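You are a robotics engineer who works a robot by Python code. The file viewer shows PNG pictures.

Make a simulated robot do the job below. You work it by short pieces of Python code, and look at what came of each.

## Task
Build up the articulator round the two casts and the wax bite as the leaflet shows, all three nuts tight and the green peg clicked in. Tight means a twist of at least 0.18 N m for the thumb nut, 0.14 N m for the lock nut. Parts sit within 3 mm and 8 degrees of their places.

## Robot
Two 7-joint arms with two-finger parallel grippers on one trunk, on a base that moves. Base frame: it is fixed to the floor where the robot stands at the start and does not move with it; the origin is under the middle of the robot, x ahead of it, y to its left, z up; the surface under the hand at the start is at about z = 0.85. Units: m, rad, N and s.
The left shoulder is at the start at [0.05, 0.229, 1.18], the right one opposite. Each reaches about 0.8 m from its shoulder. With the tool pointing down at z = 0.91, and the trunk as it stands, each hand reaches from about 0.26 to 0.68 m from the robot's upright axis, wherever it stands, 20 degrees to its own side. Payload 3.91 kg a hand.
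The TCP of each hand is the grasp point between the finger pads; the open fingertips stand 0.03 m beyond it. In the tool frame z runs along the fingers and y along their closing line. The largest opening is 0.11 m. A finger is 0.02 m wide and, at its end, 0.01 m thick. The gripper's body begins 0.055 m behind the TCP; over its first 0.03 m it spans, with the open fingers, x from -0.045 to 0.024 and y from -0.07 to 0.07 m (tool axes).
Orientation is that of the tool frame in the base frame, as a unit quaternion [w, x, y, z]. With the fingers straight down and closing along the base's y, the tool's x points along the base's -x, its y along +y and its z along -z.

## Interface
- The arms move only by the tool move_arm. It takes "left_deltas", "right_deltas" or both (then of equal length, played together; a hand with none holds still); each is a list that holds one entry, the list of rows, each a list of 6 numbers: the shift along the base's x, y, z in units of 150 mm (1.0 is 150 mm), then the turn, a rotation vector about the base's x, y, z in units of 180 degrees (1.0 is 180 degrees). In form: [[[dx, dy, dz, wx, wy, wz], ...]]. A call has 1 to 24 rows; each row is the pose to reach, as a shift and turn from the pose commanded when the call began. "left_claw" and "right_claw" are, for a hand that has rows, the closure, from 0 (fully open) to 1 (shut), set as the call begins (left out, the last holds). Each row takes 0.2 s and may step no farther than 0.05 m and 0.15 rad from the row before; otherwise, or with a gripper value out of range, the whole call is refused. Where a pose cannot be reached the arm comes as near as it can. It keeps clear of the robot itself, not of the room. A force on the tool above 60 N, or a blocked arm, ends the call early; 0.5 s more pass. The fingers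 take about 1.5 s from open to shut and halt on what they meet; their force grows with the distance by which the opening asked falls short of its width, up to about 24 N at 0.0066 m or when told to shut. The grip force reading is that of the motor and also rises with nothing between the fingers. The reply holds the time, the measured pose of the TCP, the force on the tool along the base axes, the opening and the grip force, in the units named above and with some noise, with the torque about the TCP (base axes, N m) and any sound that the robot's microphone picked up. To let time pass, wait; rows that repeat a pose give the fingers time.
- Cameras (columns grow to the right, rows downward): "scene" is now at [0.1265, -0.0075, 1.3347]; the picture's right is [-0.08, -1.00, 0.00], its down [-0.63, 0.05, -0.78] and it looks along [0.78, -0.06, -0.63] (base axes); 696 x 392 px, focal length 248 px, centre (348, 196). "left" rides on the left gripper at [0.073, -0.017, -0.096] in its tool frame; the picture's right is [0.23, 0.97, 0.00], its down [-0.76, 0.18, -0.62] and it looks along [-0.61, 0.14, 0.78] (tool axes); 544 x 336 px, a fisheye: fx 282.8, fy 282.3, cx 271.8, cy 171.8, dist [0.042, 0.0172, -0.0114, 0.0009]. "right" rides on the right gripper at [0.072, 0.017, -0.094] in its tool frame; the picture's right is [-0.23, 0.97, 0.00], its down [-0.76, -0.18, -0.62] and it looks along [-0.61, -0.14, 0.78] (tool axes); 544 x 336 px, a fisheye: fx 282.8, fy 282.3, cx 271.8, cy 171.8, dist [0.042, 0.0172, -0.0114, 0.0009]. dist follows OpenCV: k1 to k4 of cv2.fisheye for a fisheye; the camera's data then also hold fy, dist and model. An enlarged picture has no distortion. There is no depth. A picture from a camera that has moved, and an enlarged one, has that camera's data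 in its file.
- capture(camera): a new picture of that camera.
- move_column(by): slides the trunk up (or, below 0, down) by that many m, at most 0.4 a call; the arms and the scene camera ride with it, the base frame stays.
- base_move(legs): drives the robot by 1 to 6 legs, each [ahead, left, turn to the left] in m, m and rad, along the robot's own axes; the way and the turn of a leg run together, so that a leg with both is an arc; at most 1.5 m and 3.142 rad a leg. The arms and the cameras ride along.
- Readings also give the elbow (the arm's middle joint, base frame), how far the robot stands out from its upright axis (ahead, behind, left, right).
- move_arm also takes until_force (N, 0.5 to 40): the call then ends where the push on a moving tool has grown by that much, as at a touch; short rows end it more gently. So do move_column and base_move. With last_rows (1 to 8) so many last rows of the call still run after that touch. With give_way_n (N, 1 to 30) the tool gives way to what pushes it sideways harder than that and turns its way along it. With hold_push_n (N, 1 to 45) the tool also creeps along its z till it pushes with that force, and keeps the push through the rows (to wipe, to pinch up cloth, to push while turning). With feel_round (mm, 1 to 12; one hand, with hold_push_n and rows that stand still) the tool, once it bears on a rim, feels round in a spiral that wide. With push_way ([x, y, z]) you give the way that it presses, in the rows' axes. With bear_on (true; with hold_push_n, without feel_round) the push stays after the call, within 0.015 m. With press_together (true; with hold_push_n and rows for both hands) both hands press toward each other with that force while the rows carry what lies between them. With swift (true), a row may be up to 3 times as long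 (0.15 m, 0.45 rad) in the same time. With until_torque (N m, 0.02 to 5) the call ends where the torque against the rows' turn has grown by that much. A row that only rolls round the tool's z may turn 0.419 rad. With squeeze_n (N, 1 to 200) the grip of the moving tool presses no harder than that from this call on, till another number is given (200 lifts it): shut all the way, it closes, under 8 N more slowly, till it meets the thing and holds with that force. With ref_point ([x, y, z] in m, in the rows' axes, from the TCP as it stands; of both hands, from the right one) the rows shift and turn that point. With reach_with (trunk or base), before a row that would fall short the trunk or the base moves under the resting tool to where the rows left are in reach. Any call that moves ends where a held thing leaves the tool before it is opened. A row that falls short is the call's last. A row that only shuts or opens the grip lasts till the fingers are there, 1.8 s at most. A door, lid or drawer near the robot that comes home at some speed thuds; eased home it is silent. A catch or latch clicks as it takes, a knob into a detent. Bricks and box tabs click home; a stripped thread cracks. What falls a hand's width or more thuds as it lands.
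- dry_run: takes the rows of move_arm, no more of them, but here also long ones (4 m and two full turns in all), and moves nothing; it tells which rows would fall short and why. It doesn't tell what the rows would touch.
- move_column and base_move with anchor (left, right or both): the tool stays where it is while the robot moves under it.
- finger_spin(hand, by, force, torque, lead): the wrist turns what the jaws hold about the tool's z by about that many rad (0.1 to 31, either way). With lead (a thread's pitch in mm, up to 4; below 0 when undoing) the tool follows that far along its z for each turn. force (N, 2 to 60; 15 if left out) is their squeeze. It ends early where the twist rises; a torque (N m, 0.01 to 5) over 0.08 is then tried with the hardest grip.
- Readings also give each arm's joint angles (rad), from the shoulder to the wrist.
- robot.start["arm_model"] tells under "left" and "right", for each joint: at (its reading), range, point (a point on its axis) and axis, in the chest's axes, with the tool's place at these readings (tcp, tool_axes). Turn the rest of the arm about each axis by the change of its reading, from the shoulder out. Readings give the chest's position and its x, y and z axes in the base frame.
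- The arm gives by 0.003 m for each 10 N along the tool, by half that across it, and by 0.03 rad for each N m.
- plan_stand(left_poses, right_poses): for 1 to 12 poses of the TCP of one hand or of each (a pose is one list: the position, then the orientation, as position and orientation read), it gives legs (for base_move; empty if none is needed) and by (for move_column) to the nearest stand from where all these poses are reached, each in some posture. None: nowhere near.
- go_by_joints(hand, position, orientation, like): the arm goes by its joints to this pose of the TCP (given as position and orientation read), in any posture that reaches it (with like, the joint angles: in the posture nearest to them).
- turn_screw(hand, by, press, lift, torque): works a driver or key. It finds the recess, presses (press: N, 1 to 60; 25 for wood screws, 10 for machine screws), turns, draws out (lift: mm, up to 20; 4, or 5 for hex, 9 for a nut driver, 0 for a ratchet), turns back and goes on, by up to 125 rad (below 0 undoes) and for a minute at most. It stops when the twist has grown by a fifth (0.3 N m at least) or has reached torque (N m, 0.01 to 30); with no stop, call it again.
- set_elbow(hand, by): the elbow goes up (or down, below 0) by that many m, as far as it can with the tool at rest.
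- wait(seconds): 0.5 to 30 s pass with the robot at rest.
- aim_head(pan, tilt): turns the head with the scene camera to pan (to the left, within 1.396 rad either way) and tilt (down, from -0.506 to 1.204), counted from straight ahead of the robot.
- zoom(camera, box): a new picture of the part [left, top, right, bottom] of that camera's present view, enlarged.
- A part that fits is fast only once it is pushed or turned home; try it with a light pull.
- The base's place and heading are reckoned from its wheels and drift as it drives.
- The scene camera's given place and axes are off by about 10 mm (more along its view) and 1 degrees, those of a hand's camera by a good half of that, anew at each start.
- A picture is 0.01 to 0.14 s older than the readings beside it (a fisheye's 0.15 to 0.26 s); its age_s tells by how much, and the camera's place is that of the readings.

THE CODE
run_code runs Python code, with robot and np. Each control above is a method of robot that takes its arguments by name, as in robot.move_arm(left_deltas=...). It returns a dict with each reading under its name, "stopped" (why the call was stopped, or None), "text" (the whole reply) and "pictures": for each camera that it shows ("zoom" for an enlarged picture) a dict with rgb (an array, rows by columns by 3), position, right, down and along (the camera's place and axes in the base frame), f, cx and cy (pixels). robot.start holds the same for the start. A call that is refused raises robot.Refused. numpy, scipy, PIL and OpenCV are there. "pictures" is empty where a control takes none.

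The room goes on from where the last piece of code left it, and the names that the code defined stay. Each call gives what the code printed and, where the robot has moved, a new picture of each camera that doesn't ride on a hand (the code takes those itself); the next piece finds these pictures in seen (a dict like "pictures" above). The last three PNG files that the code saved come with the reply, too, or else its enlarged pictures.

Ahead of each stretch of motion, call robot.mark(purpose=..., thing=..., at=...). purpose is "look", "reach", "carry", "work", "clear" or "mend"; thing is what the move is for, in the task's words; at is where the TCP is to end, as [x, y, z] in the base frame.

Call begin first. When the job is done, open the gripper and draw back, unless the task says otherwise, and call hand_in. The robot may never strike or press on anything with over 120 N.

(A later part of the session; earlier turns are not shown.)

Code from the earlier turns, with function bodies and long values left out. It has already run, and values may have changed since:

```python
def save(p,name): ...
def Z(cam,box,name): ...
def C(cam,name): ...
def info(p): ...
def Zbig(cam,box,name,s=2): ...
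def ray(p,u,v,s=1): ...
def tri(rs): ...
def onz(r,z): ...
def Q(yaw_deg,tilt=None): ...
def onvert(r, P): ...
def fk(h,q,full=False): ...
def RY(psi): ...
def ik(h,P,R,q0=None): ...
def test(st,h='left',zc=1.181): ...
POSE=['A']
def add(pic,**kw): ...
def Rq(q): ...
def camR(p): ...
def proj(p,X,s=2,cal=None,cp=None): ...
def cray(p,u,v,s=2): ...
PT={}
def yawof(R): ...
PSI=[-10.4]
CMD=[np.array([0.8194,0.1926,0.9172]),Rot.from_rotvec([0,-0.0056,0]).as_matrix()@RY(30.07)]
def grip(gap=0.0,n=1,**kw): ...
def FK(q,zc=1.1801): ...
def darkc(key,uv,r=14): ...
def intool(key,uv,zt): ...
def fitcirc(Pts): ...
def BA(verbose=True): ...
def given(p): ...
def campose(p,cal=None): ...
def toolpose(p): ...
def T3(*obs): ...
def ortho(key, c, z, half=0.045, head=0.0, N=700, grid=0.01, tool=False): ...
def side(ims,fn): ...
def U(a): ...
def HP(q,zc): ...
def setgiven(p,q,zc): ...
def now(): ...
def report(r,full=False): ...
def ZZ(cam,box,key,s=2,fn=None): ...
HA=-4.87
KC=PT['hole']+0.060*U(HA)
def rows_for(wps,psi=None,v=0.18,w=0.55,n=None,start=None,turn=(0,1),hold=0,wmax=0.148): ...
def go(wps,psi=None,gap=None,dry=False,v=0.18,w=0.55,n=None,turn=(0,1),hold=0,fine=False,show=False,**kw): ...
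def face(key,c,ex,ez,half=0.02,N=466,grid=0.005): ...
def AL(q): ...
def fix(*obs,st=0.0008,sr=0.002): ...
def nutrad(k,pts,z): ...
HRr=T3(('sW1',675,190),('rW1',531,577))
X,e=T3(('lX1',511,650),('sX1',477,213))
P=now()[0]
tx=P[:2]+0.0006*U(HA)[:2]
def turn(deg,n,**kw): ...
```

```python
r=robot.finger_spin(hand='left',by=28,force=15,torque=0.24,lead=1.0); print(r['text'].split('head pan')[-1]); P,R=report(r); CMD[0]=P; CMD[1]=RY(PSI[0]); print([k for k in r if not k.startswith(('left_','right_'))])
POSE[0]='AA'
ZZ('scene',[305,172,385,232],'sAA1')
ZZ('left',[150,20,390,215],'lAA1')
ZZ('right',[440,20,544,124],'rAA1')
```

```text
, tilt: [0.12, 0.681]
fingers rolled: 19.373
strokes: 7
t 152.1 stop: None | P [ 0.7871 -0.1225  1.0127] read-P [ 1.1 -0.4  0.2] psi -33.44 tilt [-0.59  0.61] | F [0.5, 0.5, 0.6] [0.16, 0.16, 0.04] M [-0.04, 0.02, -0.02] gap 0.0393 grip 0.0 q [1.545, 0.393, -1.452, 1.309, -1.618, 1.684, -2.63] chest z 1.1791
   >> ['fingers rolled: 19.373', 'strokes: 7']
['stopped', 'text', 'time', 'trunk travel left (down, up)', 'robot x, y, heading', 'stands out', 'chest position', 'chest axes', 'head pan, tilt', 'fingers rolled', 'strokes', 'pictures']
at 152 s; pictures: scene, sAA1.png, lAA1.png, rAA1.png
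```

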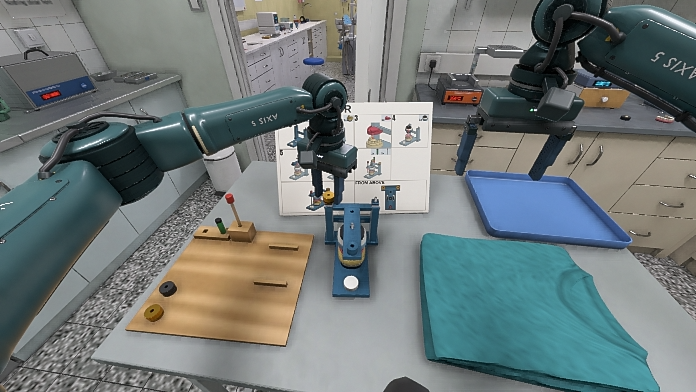

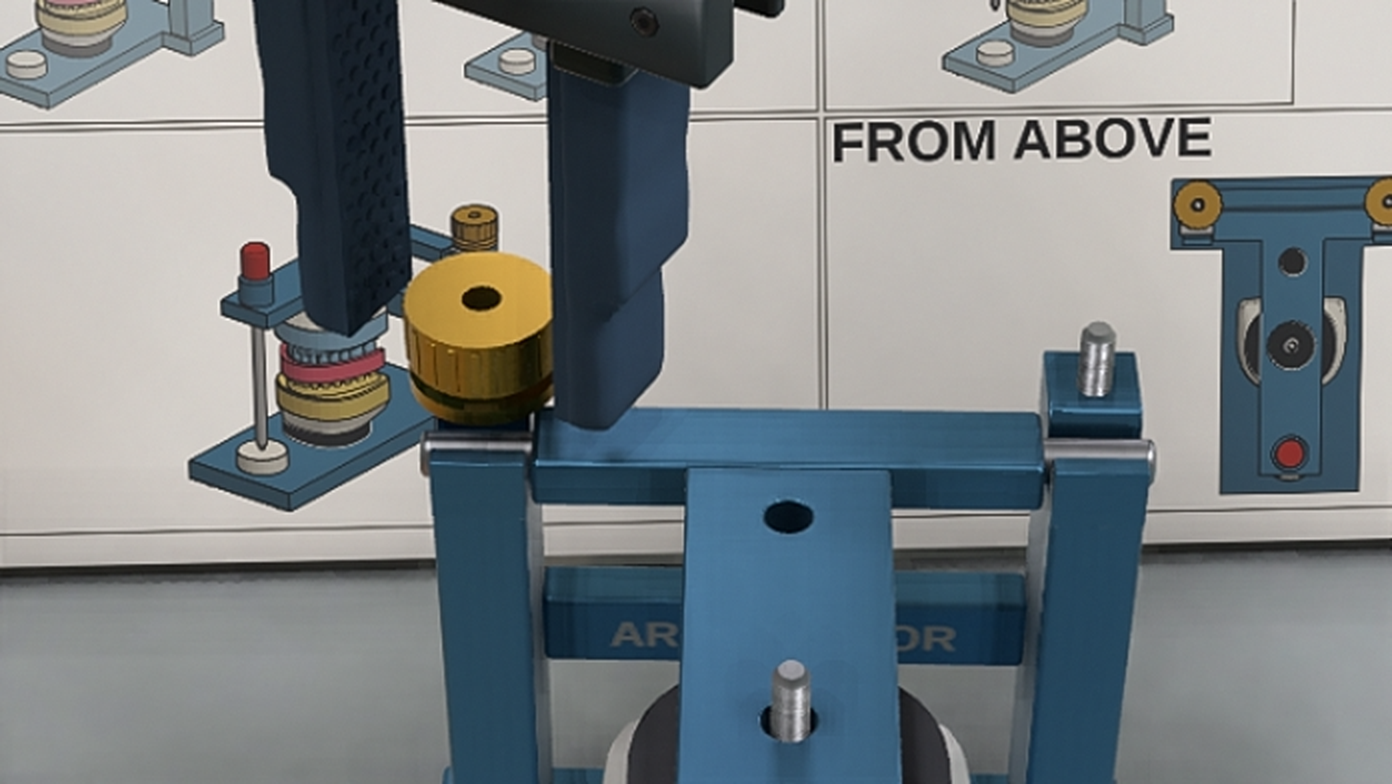

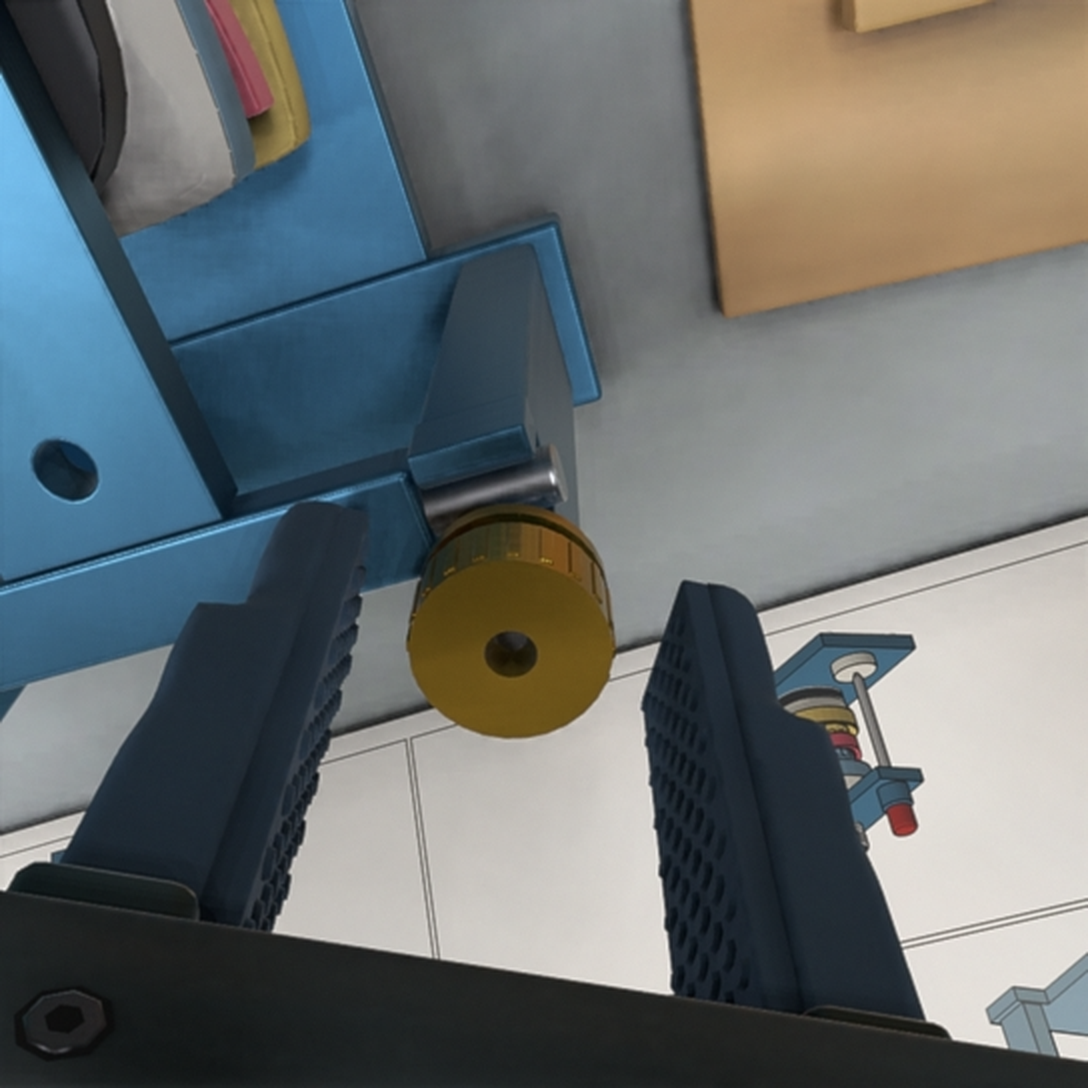

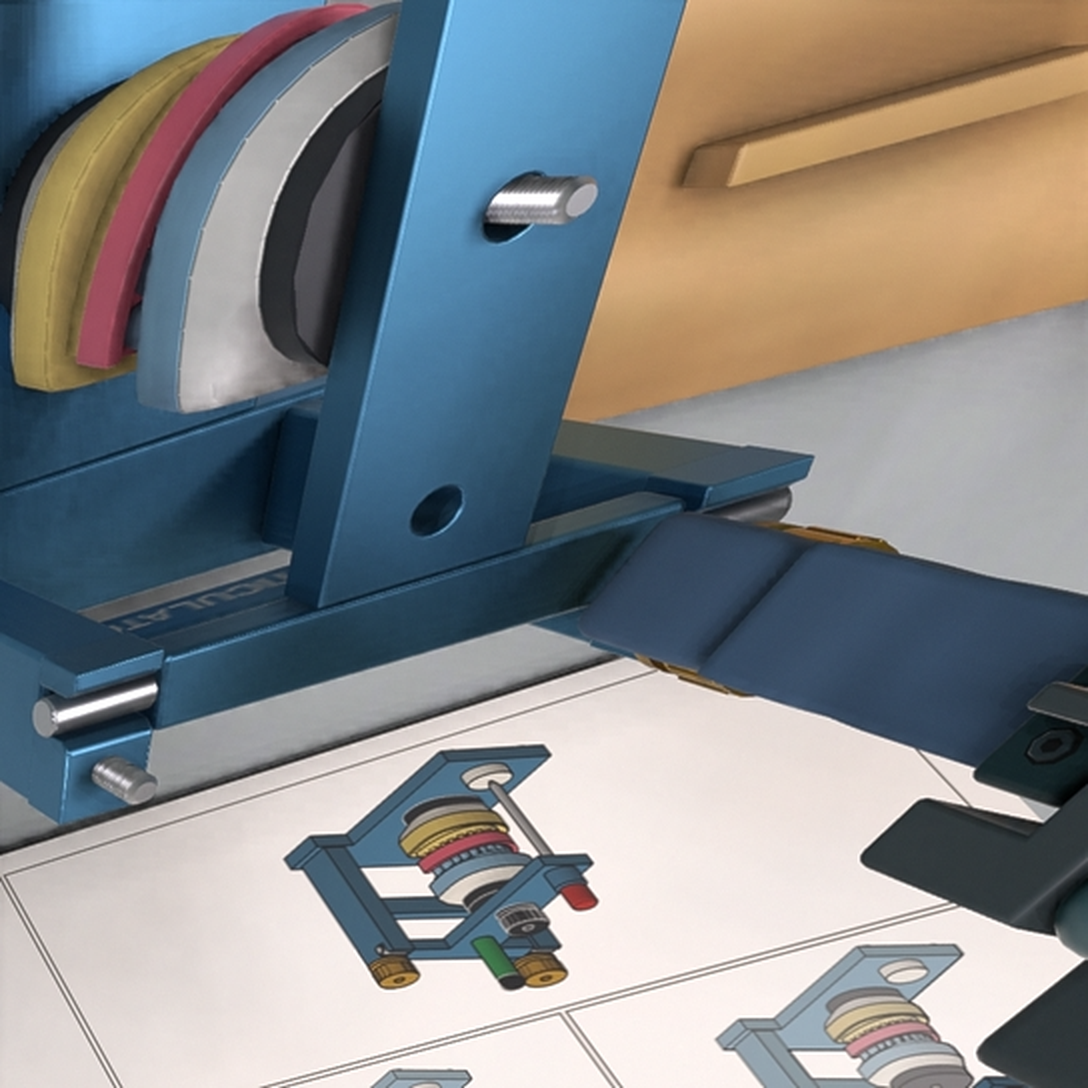

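```python
r=robot.finger_spin(hand='left',by=12,force=15,torque=0.24,lead=1.0); print(r['text'].split('head pan')[-1]); P,R=report(r); CMD[0]=P; CMD[1]=RY(PSI[0]); print([k for k in r if not k.startswith(('left_','right_'))])
POSE[0]='AB'
ZZ('scene',[305,172,385,232],'sAB1')
ZZ('left',[150,20,390,215],'lAB1')
```

```text
, tilt: [0.12, 0.681]
fingers rolled: 3.194
strokes: 5
stopped: the twist at the wrist rose to the torque asked for
t 188.8 stop: the twist at the wrist rose to the torque asked for | P [ 0.7881 -0.1224  1.0134] read-P [ 0.6 -0.4 -0.3] psi 101.63 tilt [-0.44  0.7 ] | F [-0.5, 0.0, 0.2] [0.09, 0.15, -0.13] M [0.03, -0.01, -0.03] gap 0.0402 grip 0.0 q [1.524, 0.389, -1.415, 1.306, -1.648, 1.707, -0.276] chest z 1.1791
   >> ['fingers rolled: 3.194', 'strokes: 5', 'stopped: the twist at the wrist rose to the torque asked for']
['stopped', 'text', 'time', 'trunk travel left (down, up)', 'robot x, y, heading', 'stands out', 'chest position', 'chest axes', 'head pan, tilt', 'fingers rolled', 'strokes', 'pictures']
at 189 s; pictures: scene, sAB1.png, lAB1.png
```

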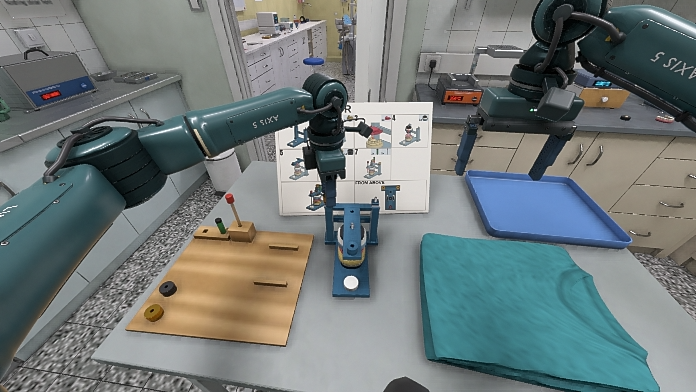

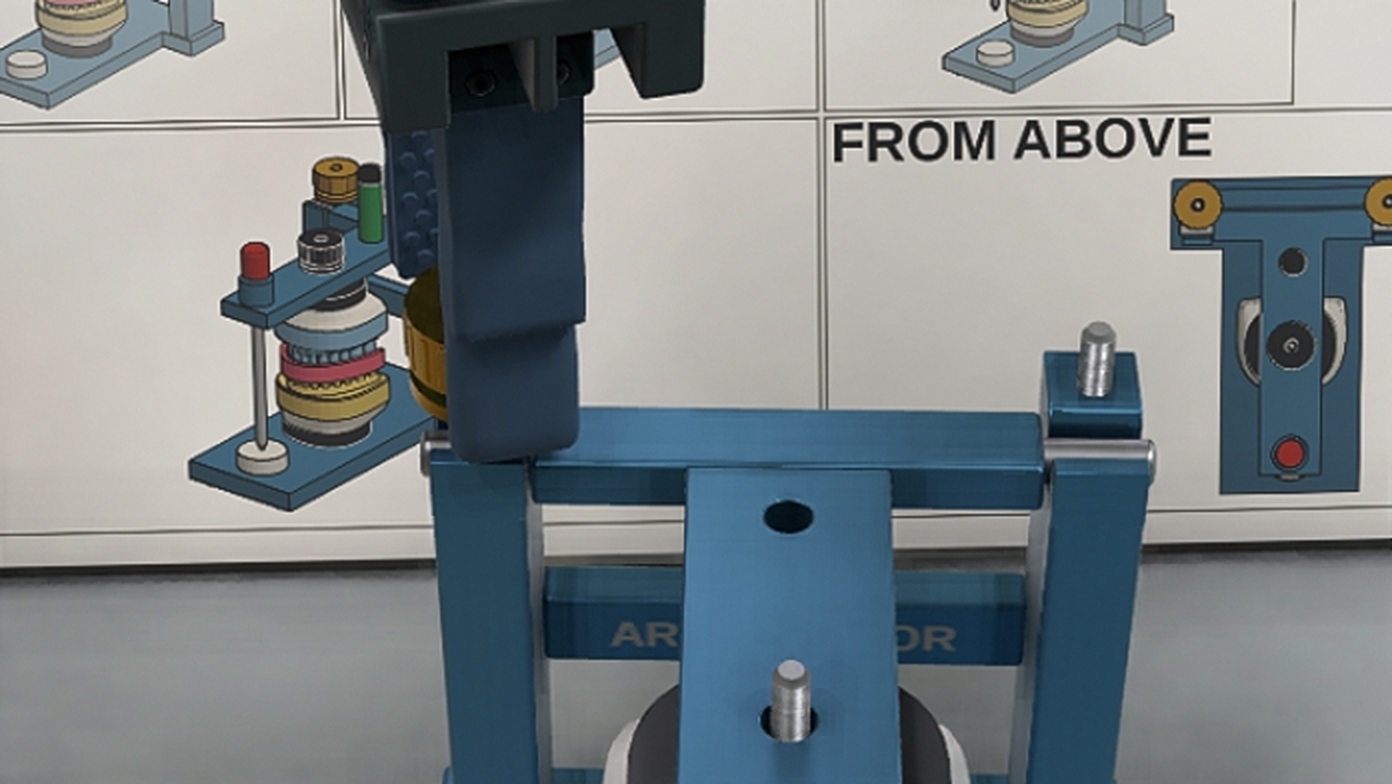

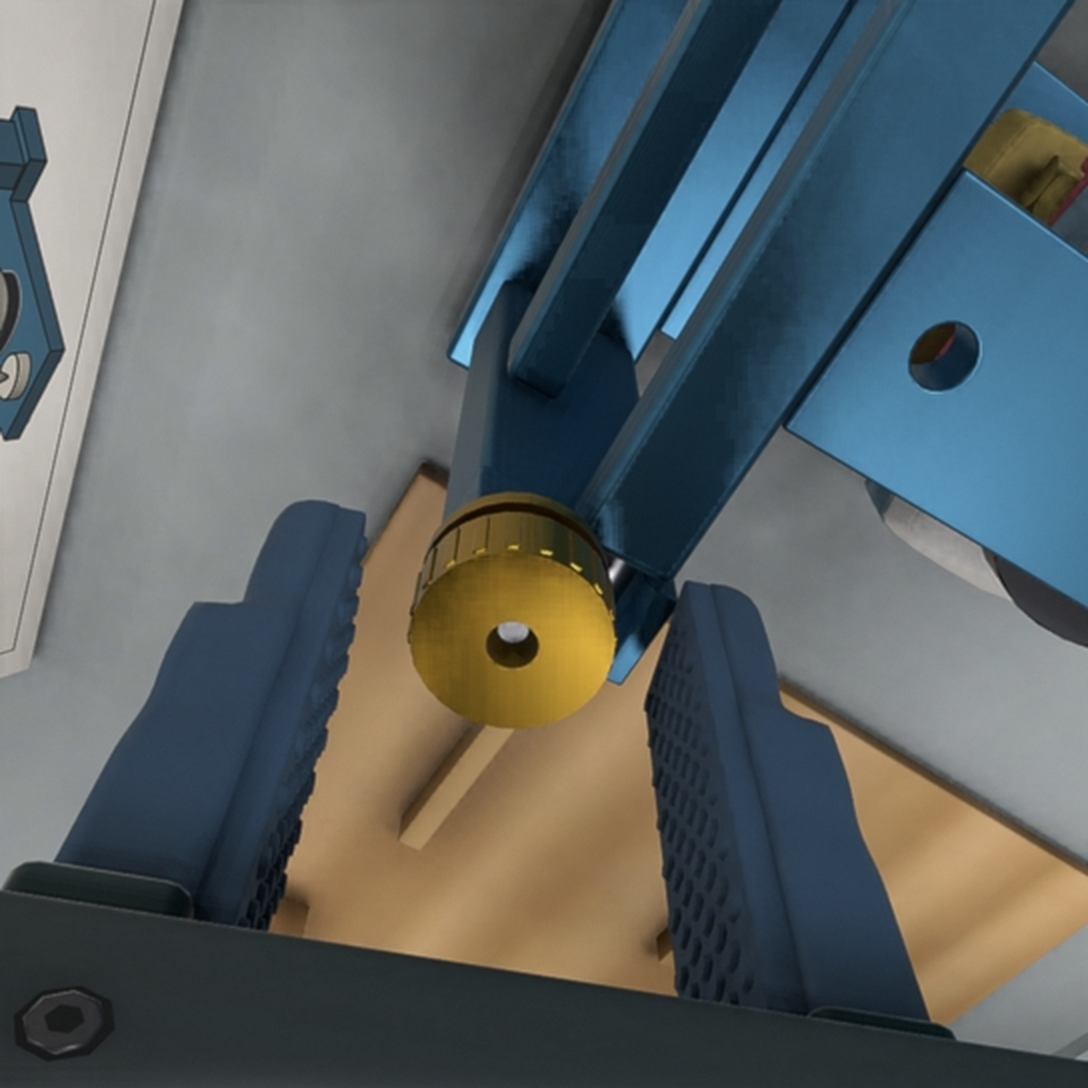

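```python
CMD[0],CMD[1]=now()
N2=np.array([0.6112,0.2128,0.873])
robot.mark(purpose='clear',thing='brass nut on the left post',at=[0.788,-0.122,1.04])
robot.mark(purpose='reach',thing='second brass nut',at=[N2[0],N2[1],0.895])
P=CMD[0]
wp=[P+[0,0,0.03],[0.755,-0.07,1.05],[0.64,0.17,0.99],[N2[0],N2[1],0.94],[N2[0],N2[1],0.8948]]
go(wp,150,dry=True,turn=(0.15,0.85))
r=go(wp,150,gap=0.044,turn=(0.15,0.85))
POSE[0]='AC'
ZZ('left',[190,50,350,200],'lAC1')
ZZ('scene',[305,172,385,232],'sAC1')
ZZ('right',[440,20,544,124],'rAC1')
```

```text
17 every row is in reach
t 192.5 stop: None | P [0.6106 0.214  0.8941] read-P [ 1.1 -1.2  1.4] psi 150.08 tilt [-0.28 -0.03] | F [-0.1, -0.1, -0.1] None M [-0.01, -0.01, 0.02] gap 0.044 grip 0.0 q [1.129, 1.623, -1.487, 2.149, -1.749, 1.264, 0.215] chest z 1.1791
at 193 s; pictures: scene, lAC1.png, sAC1.png, rAC1.png
```

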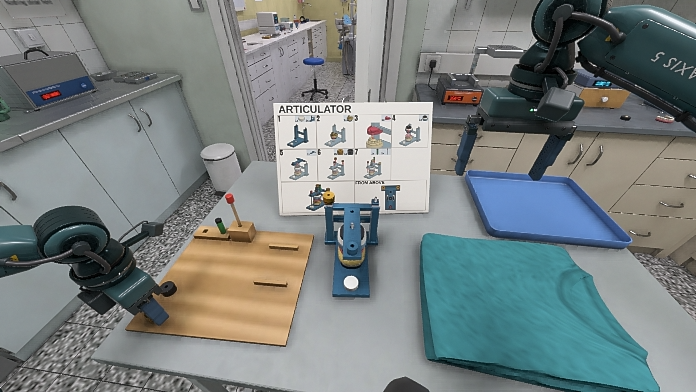

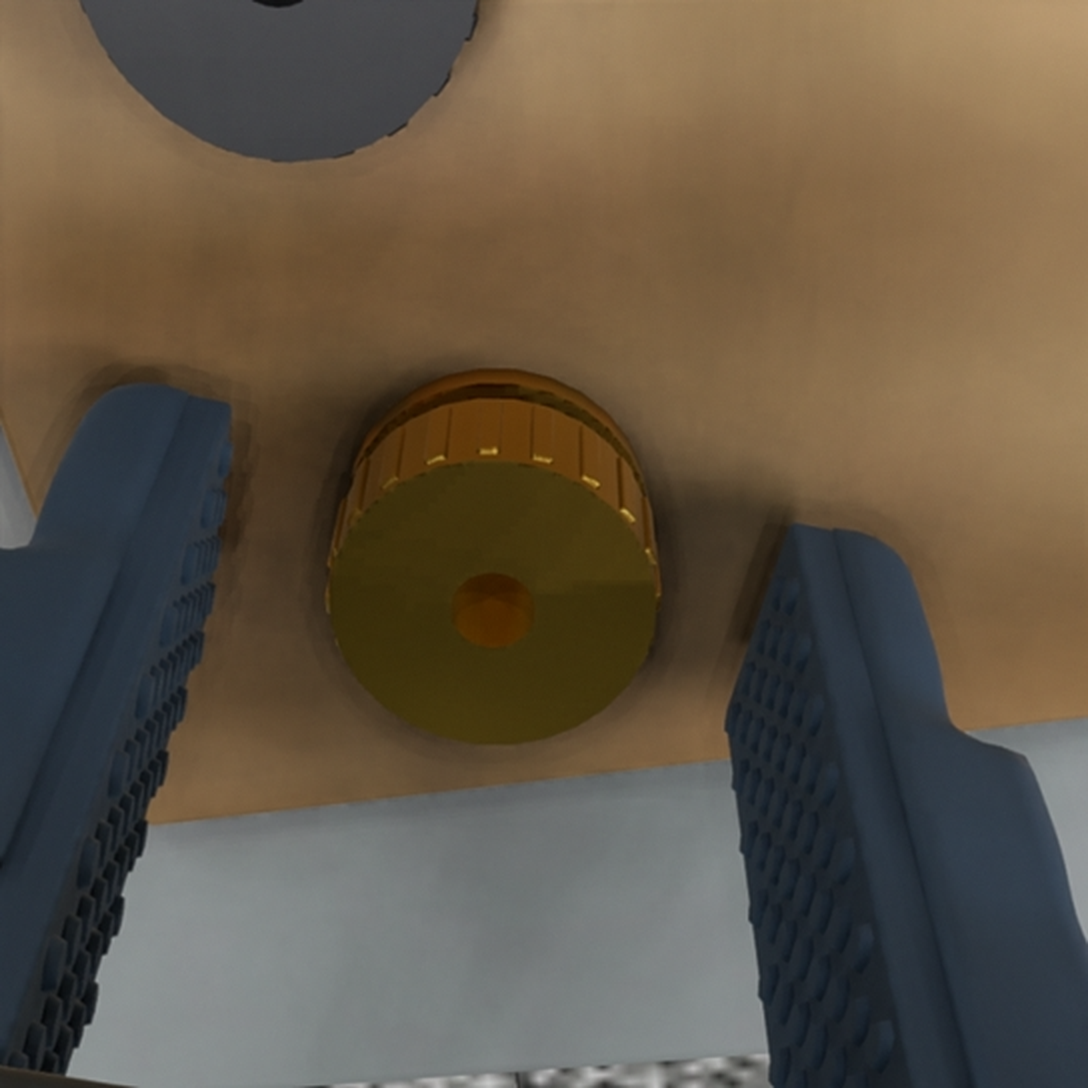

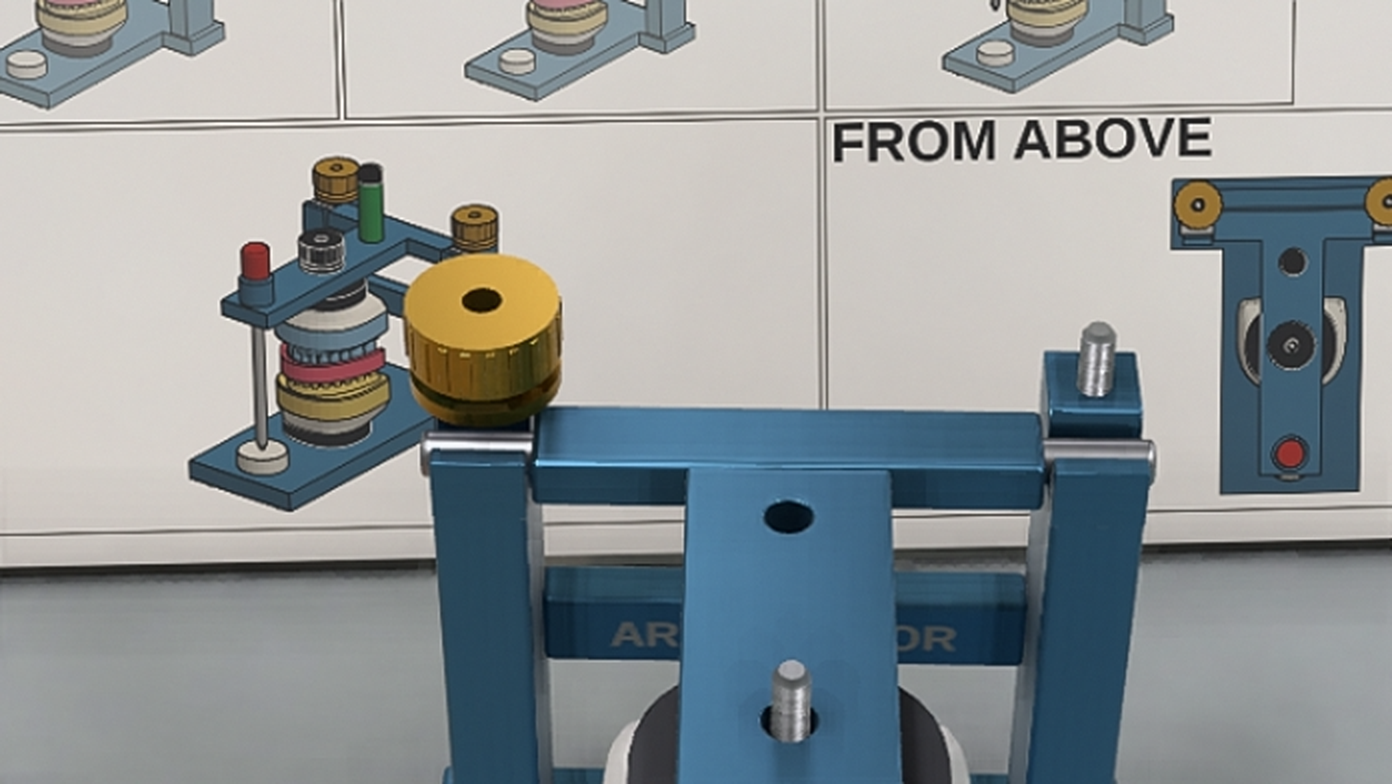

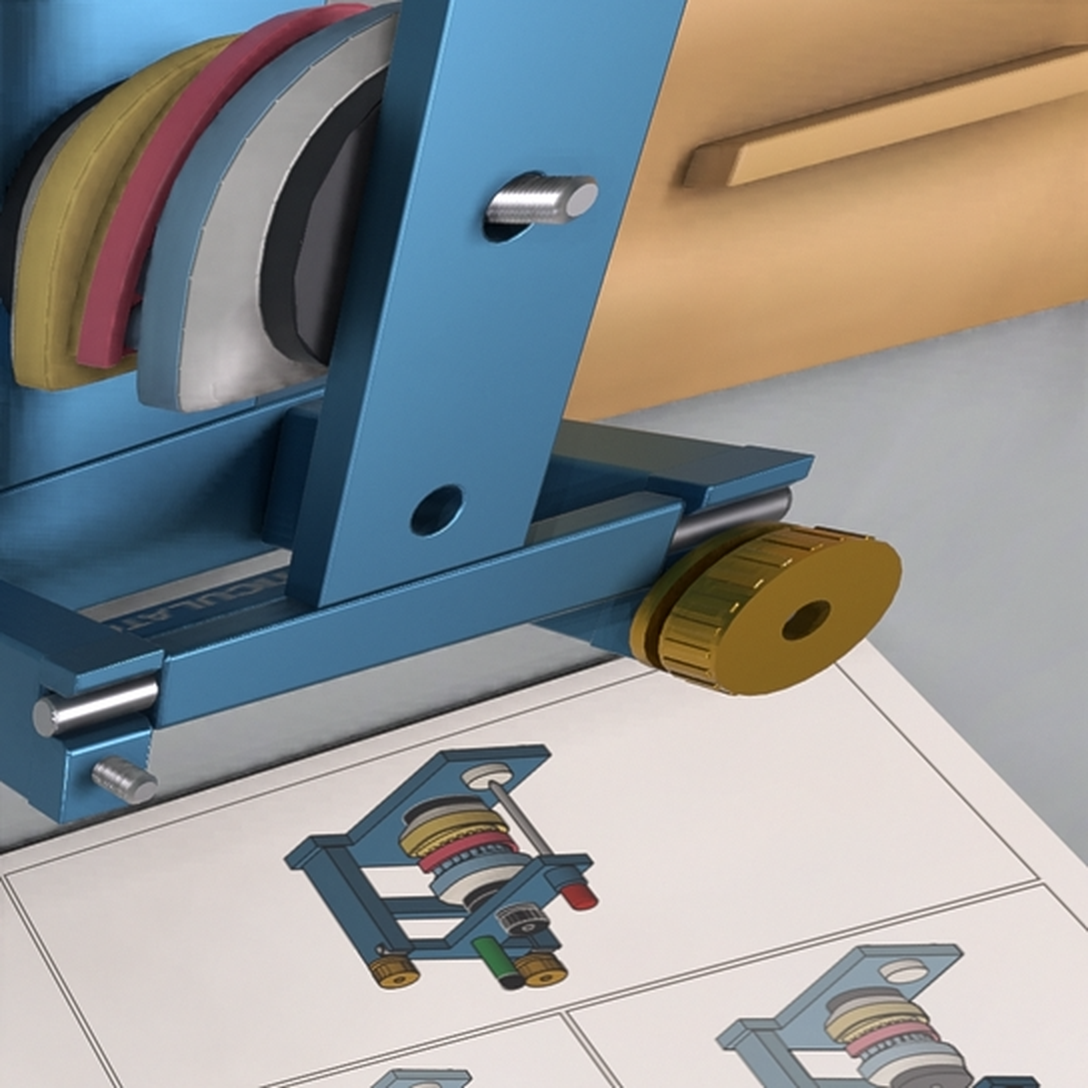

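```python
fix(('rAC1','stR',(146,792)),('rAC1','pLo',(812,456)),('rAC1','pRi',(162,652)),('rAC1','pRo',(76,677)))
fix(('sAC1','stR',(1098,330)),('sAC1','pLo',(429,462)),('sAC1','pRo',(1152,474)),st=0.0003,sr=0.0006)
X,e=T3(('sAC1',482,300),('rAC1',805,620)); print('left nut top',AL(X),e)
print(intool('lAC1',(493,610),0.0215), fitcirc([intool('lAC1',uv,0.0215) for uv in[(330,600),(493,744),(658,600),(493,461),(380,706),(612,703)]]))
r=grip(0.0,squeeze_n=18)
S=PT['stR']+[0.0003,0,0]
robot.mark(purpose='carry',thing='second brass nut',at=[S[0],S[1],1.016])
P=CMD[0]
wp=[P+[0,0,0.04],[0.655,0.10,1.02],[0.755,-0.17,1.06],[S[0],S[1],1.048],[S[0],S[1],1.0305]]
go(wp,175,dry=True,turn=(0.1,0.85))
r=go(wp,175,turn=(0.1,0.85))
POSE[0]='AD'
ZZ('left',[150,20,390,215],'lAD1')
ZZ('scene',[315,172,395,232],'sAD1')
```

```text
AC_right [ 0.  -0.2 -0.5  0.2 -1.4  1.3] before [-5.4 -0.3 -7.5  4.9 -5.2  2.6 -3.7  0.3] after [-0.6 -1.5  0.3  1.3 -0.5  1.   0.7 -1.1]
AC_scene [ 0.1  0.1 -0.1 -0.  -0.1 -0. ] before [ 0.3 -0.   0.7  0.7 -4.  -0.6] after [ 1.3 -0.   1.5  0.7 -3.1 -0.6]
left nut top [ 78.   52.1 991.6] [0.1, 0.1]
[ 0.0013 -0.      0.0215] (array([ 0.0012, -0.    ]), np.float64(0.012855902155005672), array([-0.02, -0.17,  0.12, -0.07,  0.17, -0.03]))
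t 193.7 stop: None | P [0.6111 0.214  0.8941] read-P [ 0.6 -1.1  1.4] psi 150.05 tilt [-0.12 -0.03] | F [-0.2, -0.5, -0.4] [-0.24, 0.08, 0.1] M [0.03, -0.03, 0.0] gap 0.0243 grip 16.4 q [1.129, 1.623, -1.487, 2.149, -1.751, 1.262, 0.215] chest z 1.1791
19 every row is in reach
t 198.0 stop: None | P [ 0.7776 -0.2266  1.0304] read-P [ 0.1 -1.2  0.6] psi 174.97 tilt [-0.05 -0.11] | F [-0.2, 0.7, -1.0] None M [-0.02, -0.01, -0.01] gap 0.0243 grip 16.7 q [1.567, 0.079, -1.408, 1.035, -1.656, 1.707, 1.045] chest z 1.1788
at 198 s; pictures: scene, lAD1.png, sAD1.png
```

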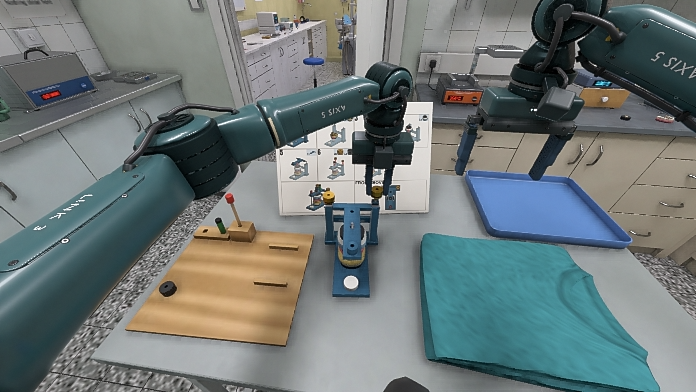

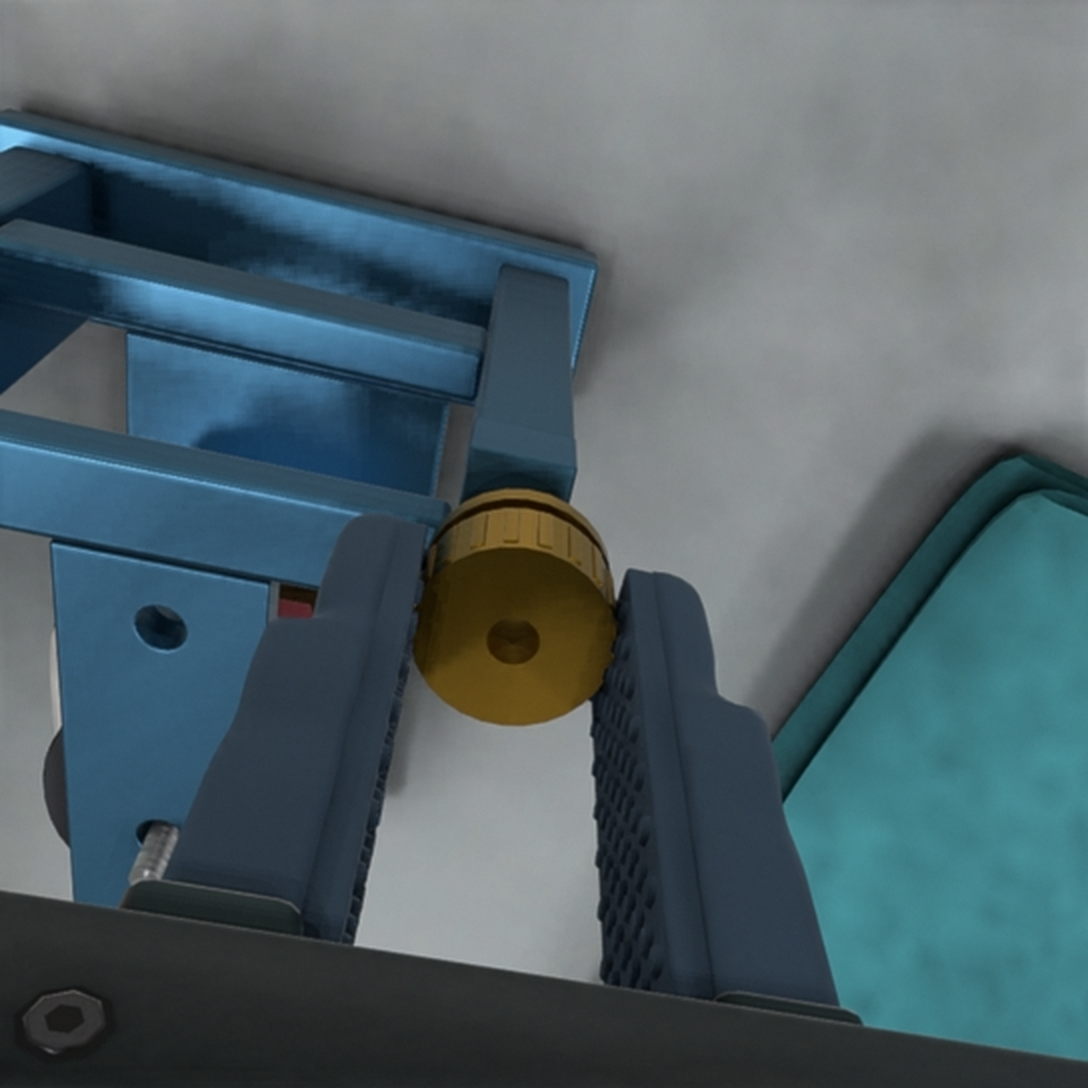

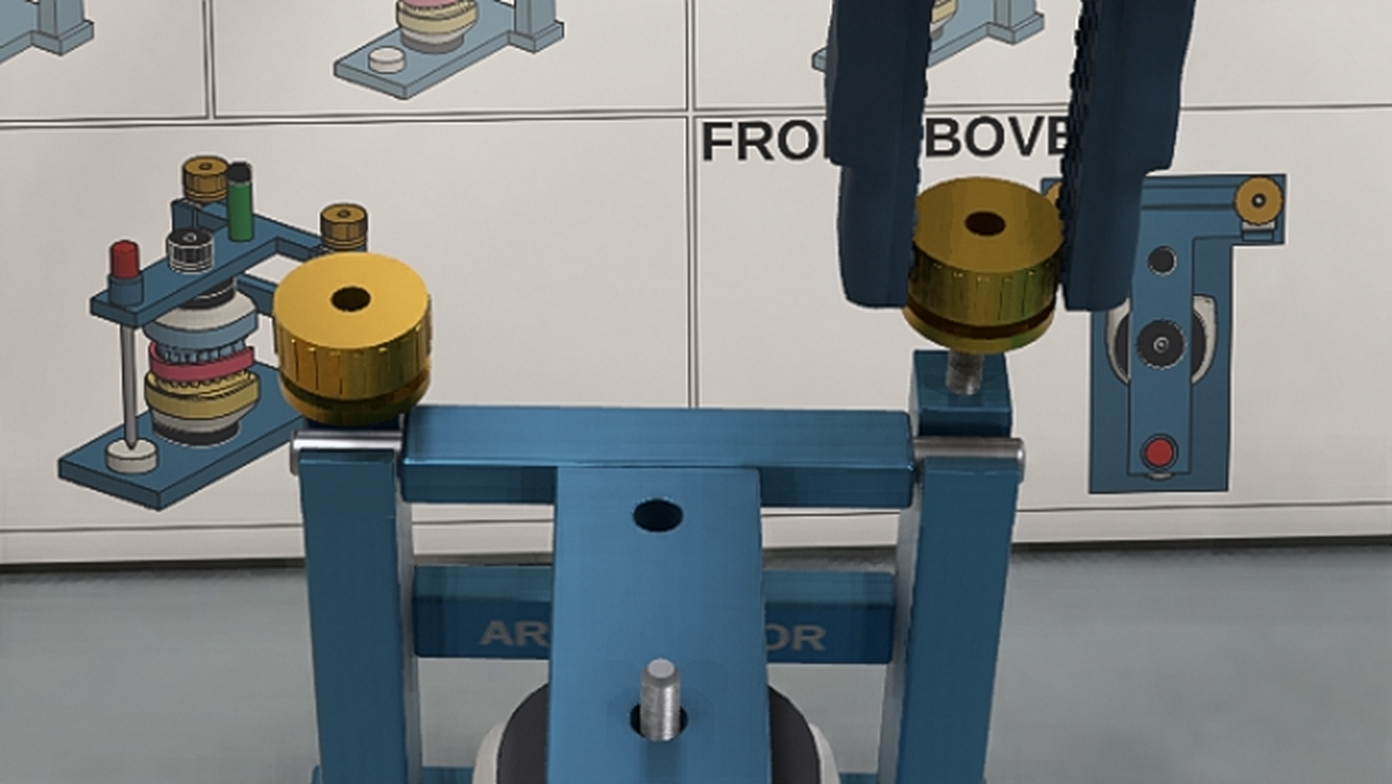

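```python
PT['nutL']=X.copy(); PT['hR']=HRr[0].copy()
PT['pRb_i']=KC+0.0878*U(HA)-0.0445*U(HA+90); PT['pRb_o']=KC+0.0878*U(HA)-0.0600*U(HA+90); PT['pRb_i'][2]=PT['pRb_o'][2]=0.9741
fix(('lAD1','hR',(161,626)),('lAD1','pRb_i',(470,452)),('lAD1','pRb_o',(576,469)),st=0.0006,sr=0.0015)
fix(('sAD1','nutL',(351,298)),('sAD1','hR',(658,515)),('sAD1','pRo',(1020,472)),st=0.0003,sr=0.0006)
X2,e=T3(('lAD1',513,641),('sAD1',985,223)); print(AL(X2),e,AL(PT['stR']),intool('lAD1',(513,641),0.0215),AL(now()[0]))
print(AL(onz(cray('sAD1',964,383),0.9741)))
```

```text
AD_left [ 0.5 -1.1  0.8 -0.3  0.7  0.1] before [ 4.3  2.9 11.1 -3.7  9.3  2. ] after [-2.   2.2  2.6 -3.6  0.3  1.9]
AD_scene [ 0.1  0.1 -0.   0.  -0.2 -0. ] before [-0.3  1.2 -1.4 -1.7 -2.5  0. ] after [ 0.9  1.3 -0.2 -1.5 -1.2  0.2]
[  78.2  -53.2 1009.4] [0.3, 0.3] [ 77.6 -52.  987.4] [ 0.0008 -0.      0.0215] [  77.   -52.3 1030.4]
[ 79.1 -52.2 974.1]
at 198 s; pictures: none, as the robot has not moved
```

```python
P=now()[0]; tx=P+(-0.0003)*U(HA)+0.0012*U(HA+90)
r=go([[tx[0],tx[1],1.027],[tx[0],tx[1],1.0135]],175,fine=True,n=8,until_force=3.5)
POSE[0]='AE'
ZZ('scene',[315,172,395,232],'sAE1')
print(AL(now()[0]))
```

```text
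t 200.2 stop: stopped in row 8 (left hand): the force on the tool changed by as much as was asked; the commanded pose now lies on the row's line, as far along as the tool got | P [ 0.7779 -0.2254  1.0167] read-P [ 0.5 -1.3  0.9] psi 175.04 tilt [-0.11 -0.25] | F [0.1, -1.7, 0.3] None M [-0.05, -0.01, 0.04] gap 0.0245 grip 16.0 q [1.545, 0.087, -1.419, 1.045, -1.665, 1.684, 1.047] chest z 1.1787
[  77.2  -51.1 1016.7]
at 200 s; pictures: scene, sAE1.png
```

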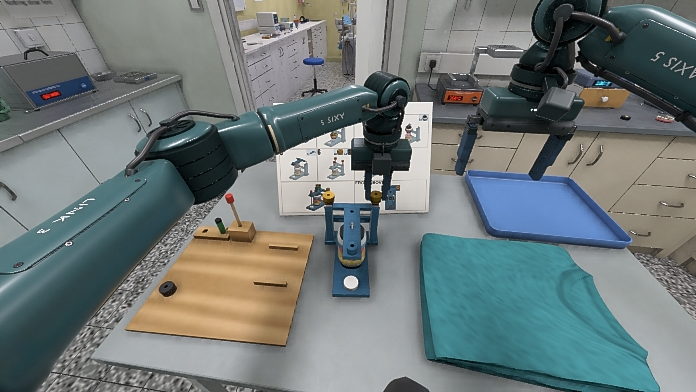

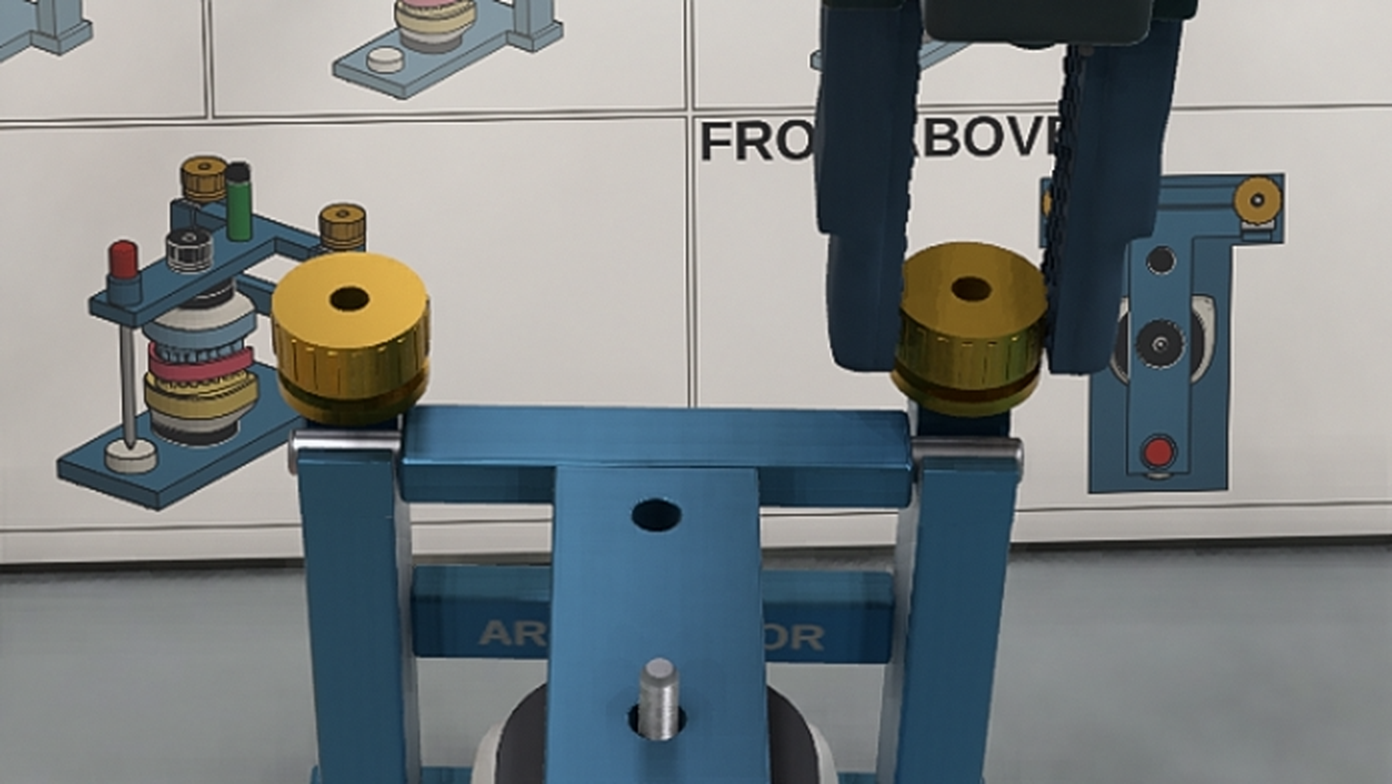

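```python
robot.mark(purpose='work',thing='brass nut on the right post',at=[0.778,-0.2255,1.013])
def turn(deg,n,sh=(0,0,0),**kw):
    t=np.arange(1,n+1)/n; a=0.15; vm=1/(1-a); u=np.where(t<a,0.5*vm*t*t/a,np.where(t>1-a,1-0.5*vm*(1-t)**2/a,vm*(t-a/2)))
    rows=[[sh[0]/0.15,sh[1]/0.15,sh[2]/0.15,0,0,float(x*deg/180)] for x in u]
    r=robot.move_arm(left_deltas=[rows],**kw); PSI[0]+=deg*(0.5 if r['stopped'] else 1); P,R=report(r); CMD[0]=P; CMD[1]=RY(PSI[0]); return r
r=turn(-178,11,sh=(0.0003,0,0),hold_push_n=4,until_torque=0.12)
POSE[0]='AF'
ZZ('scene',[315,172,395,232],'sAF1')
ZZ('left',[150,20,390,215],'lAF1')
print(intool('lAF1',(513,641),0.0215))
```

```text
t 202.8 stop: None | P [ 0.7788 -0.2256  1.0164] read-P [ 1.3 -1.4  1.3] psi -3.08 tilt [ 0.33 -0.22] | F [3.2, -3.4, 1.9] None M [0.02, -0.09, 0.03] gap 0.0235 grip 14.3 q [1.578, 0.091, -1.482, 1.047, -1.613, 1.646, -2.058] chest z 1.1787
[ 0.0008 -0.      0.0215]
at 203 s; pictures: scene, sAF1.png, lAF1.png
```

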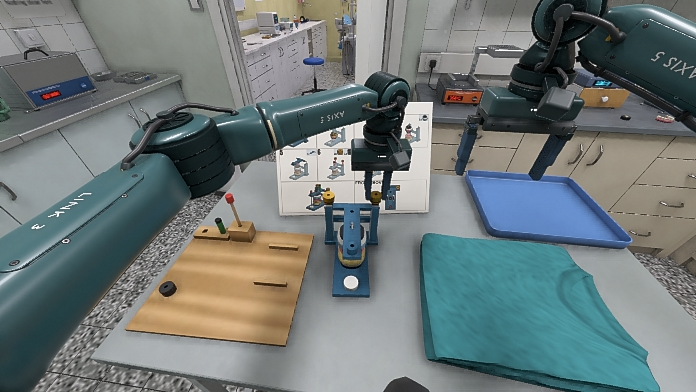

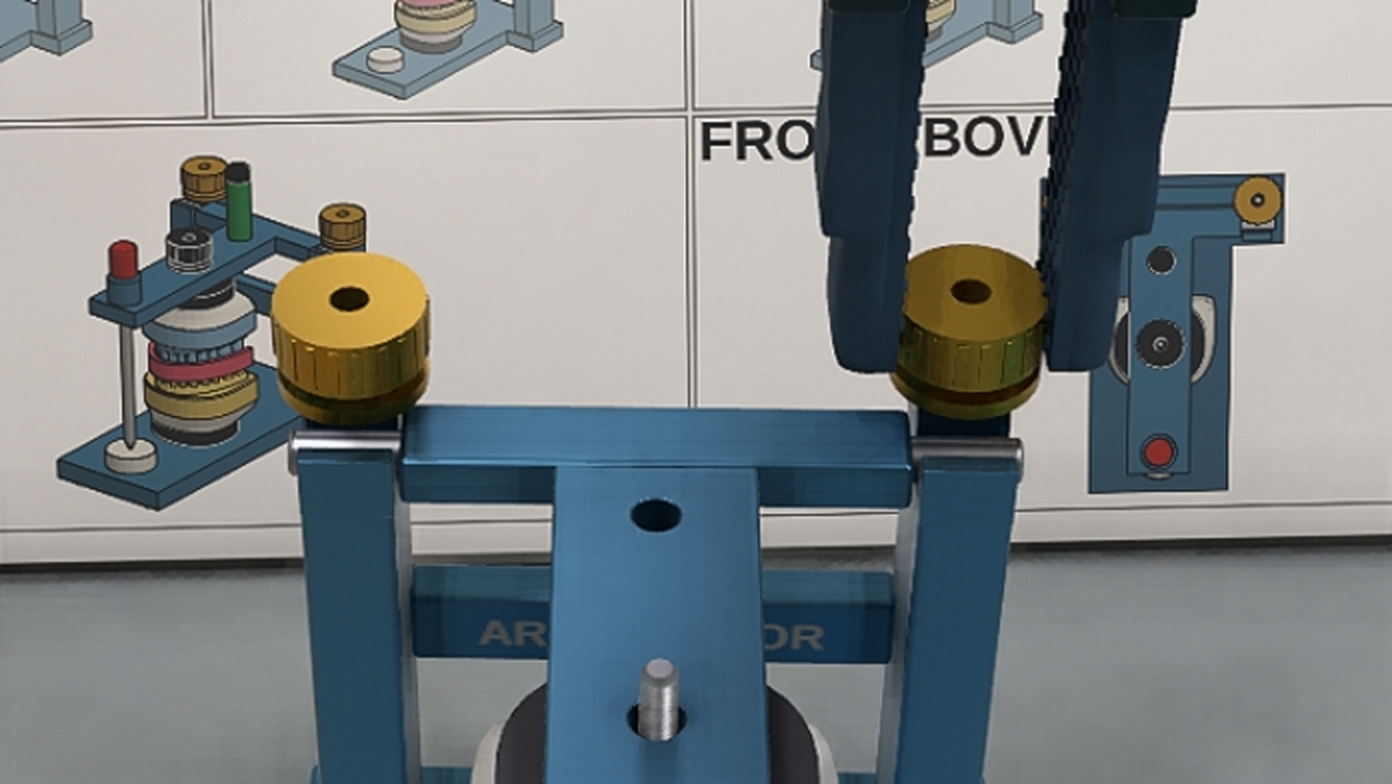

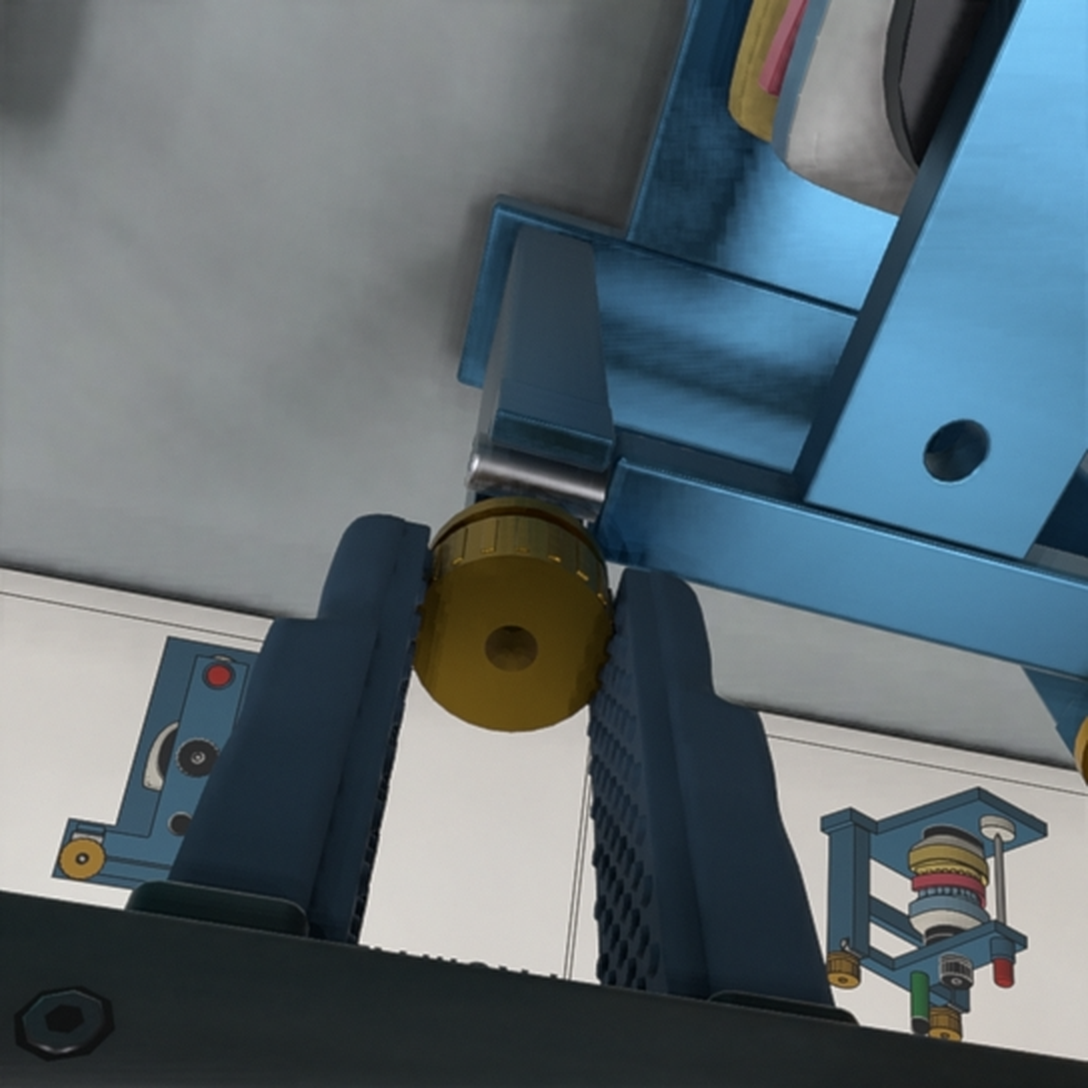

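```python
def spin(by,tq):
    r=robot.finger_spin(hand='left',by=by,force=15,torque=tq,lead=1.0); P,R=report(r); CMD[0],CMD[1]=P,R; return r
r=spin(28,0.24)
POSE[0]='AG'
ZZ('scene',[315,172,395,232],'sAG1')
ZZ('left',[150,20,390,215],'lAG1')
```

```text
t 267.6 stop: None | P [ 0.7783 -0.2252  1.0124] read-P [ 0.1 -1.5  1.7] psi -33.56 tilt [0.14 0.06] | F [0.9, 0.5, 0.6] [0.07, 0.07, -0.1] M [0.02, 0.03, 0.01] gap 0.0375 grip 0.1 q [1.6, 0.091, -1.538, 1.045, -1.566, 1.616, -2.59] chest z 1.1788
   >> ['fingers rolled: 19.373', 'strokes: 7']
at 268 s; pictures: scene, sAG1.png, lAG1.png
```

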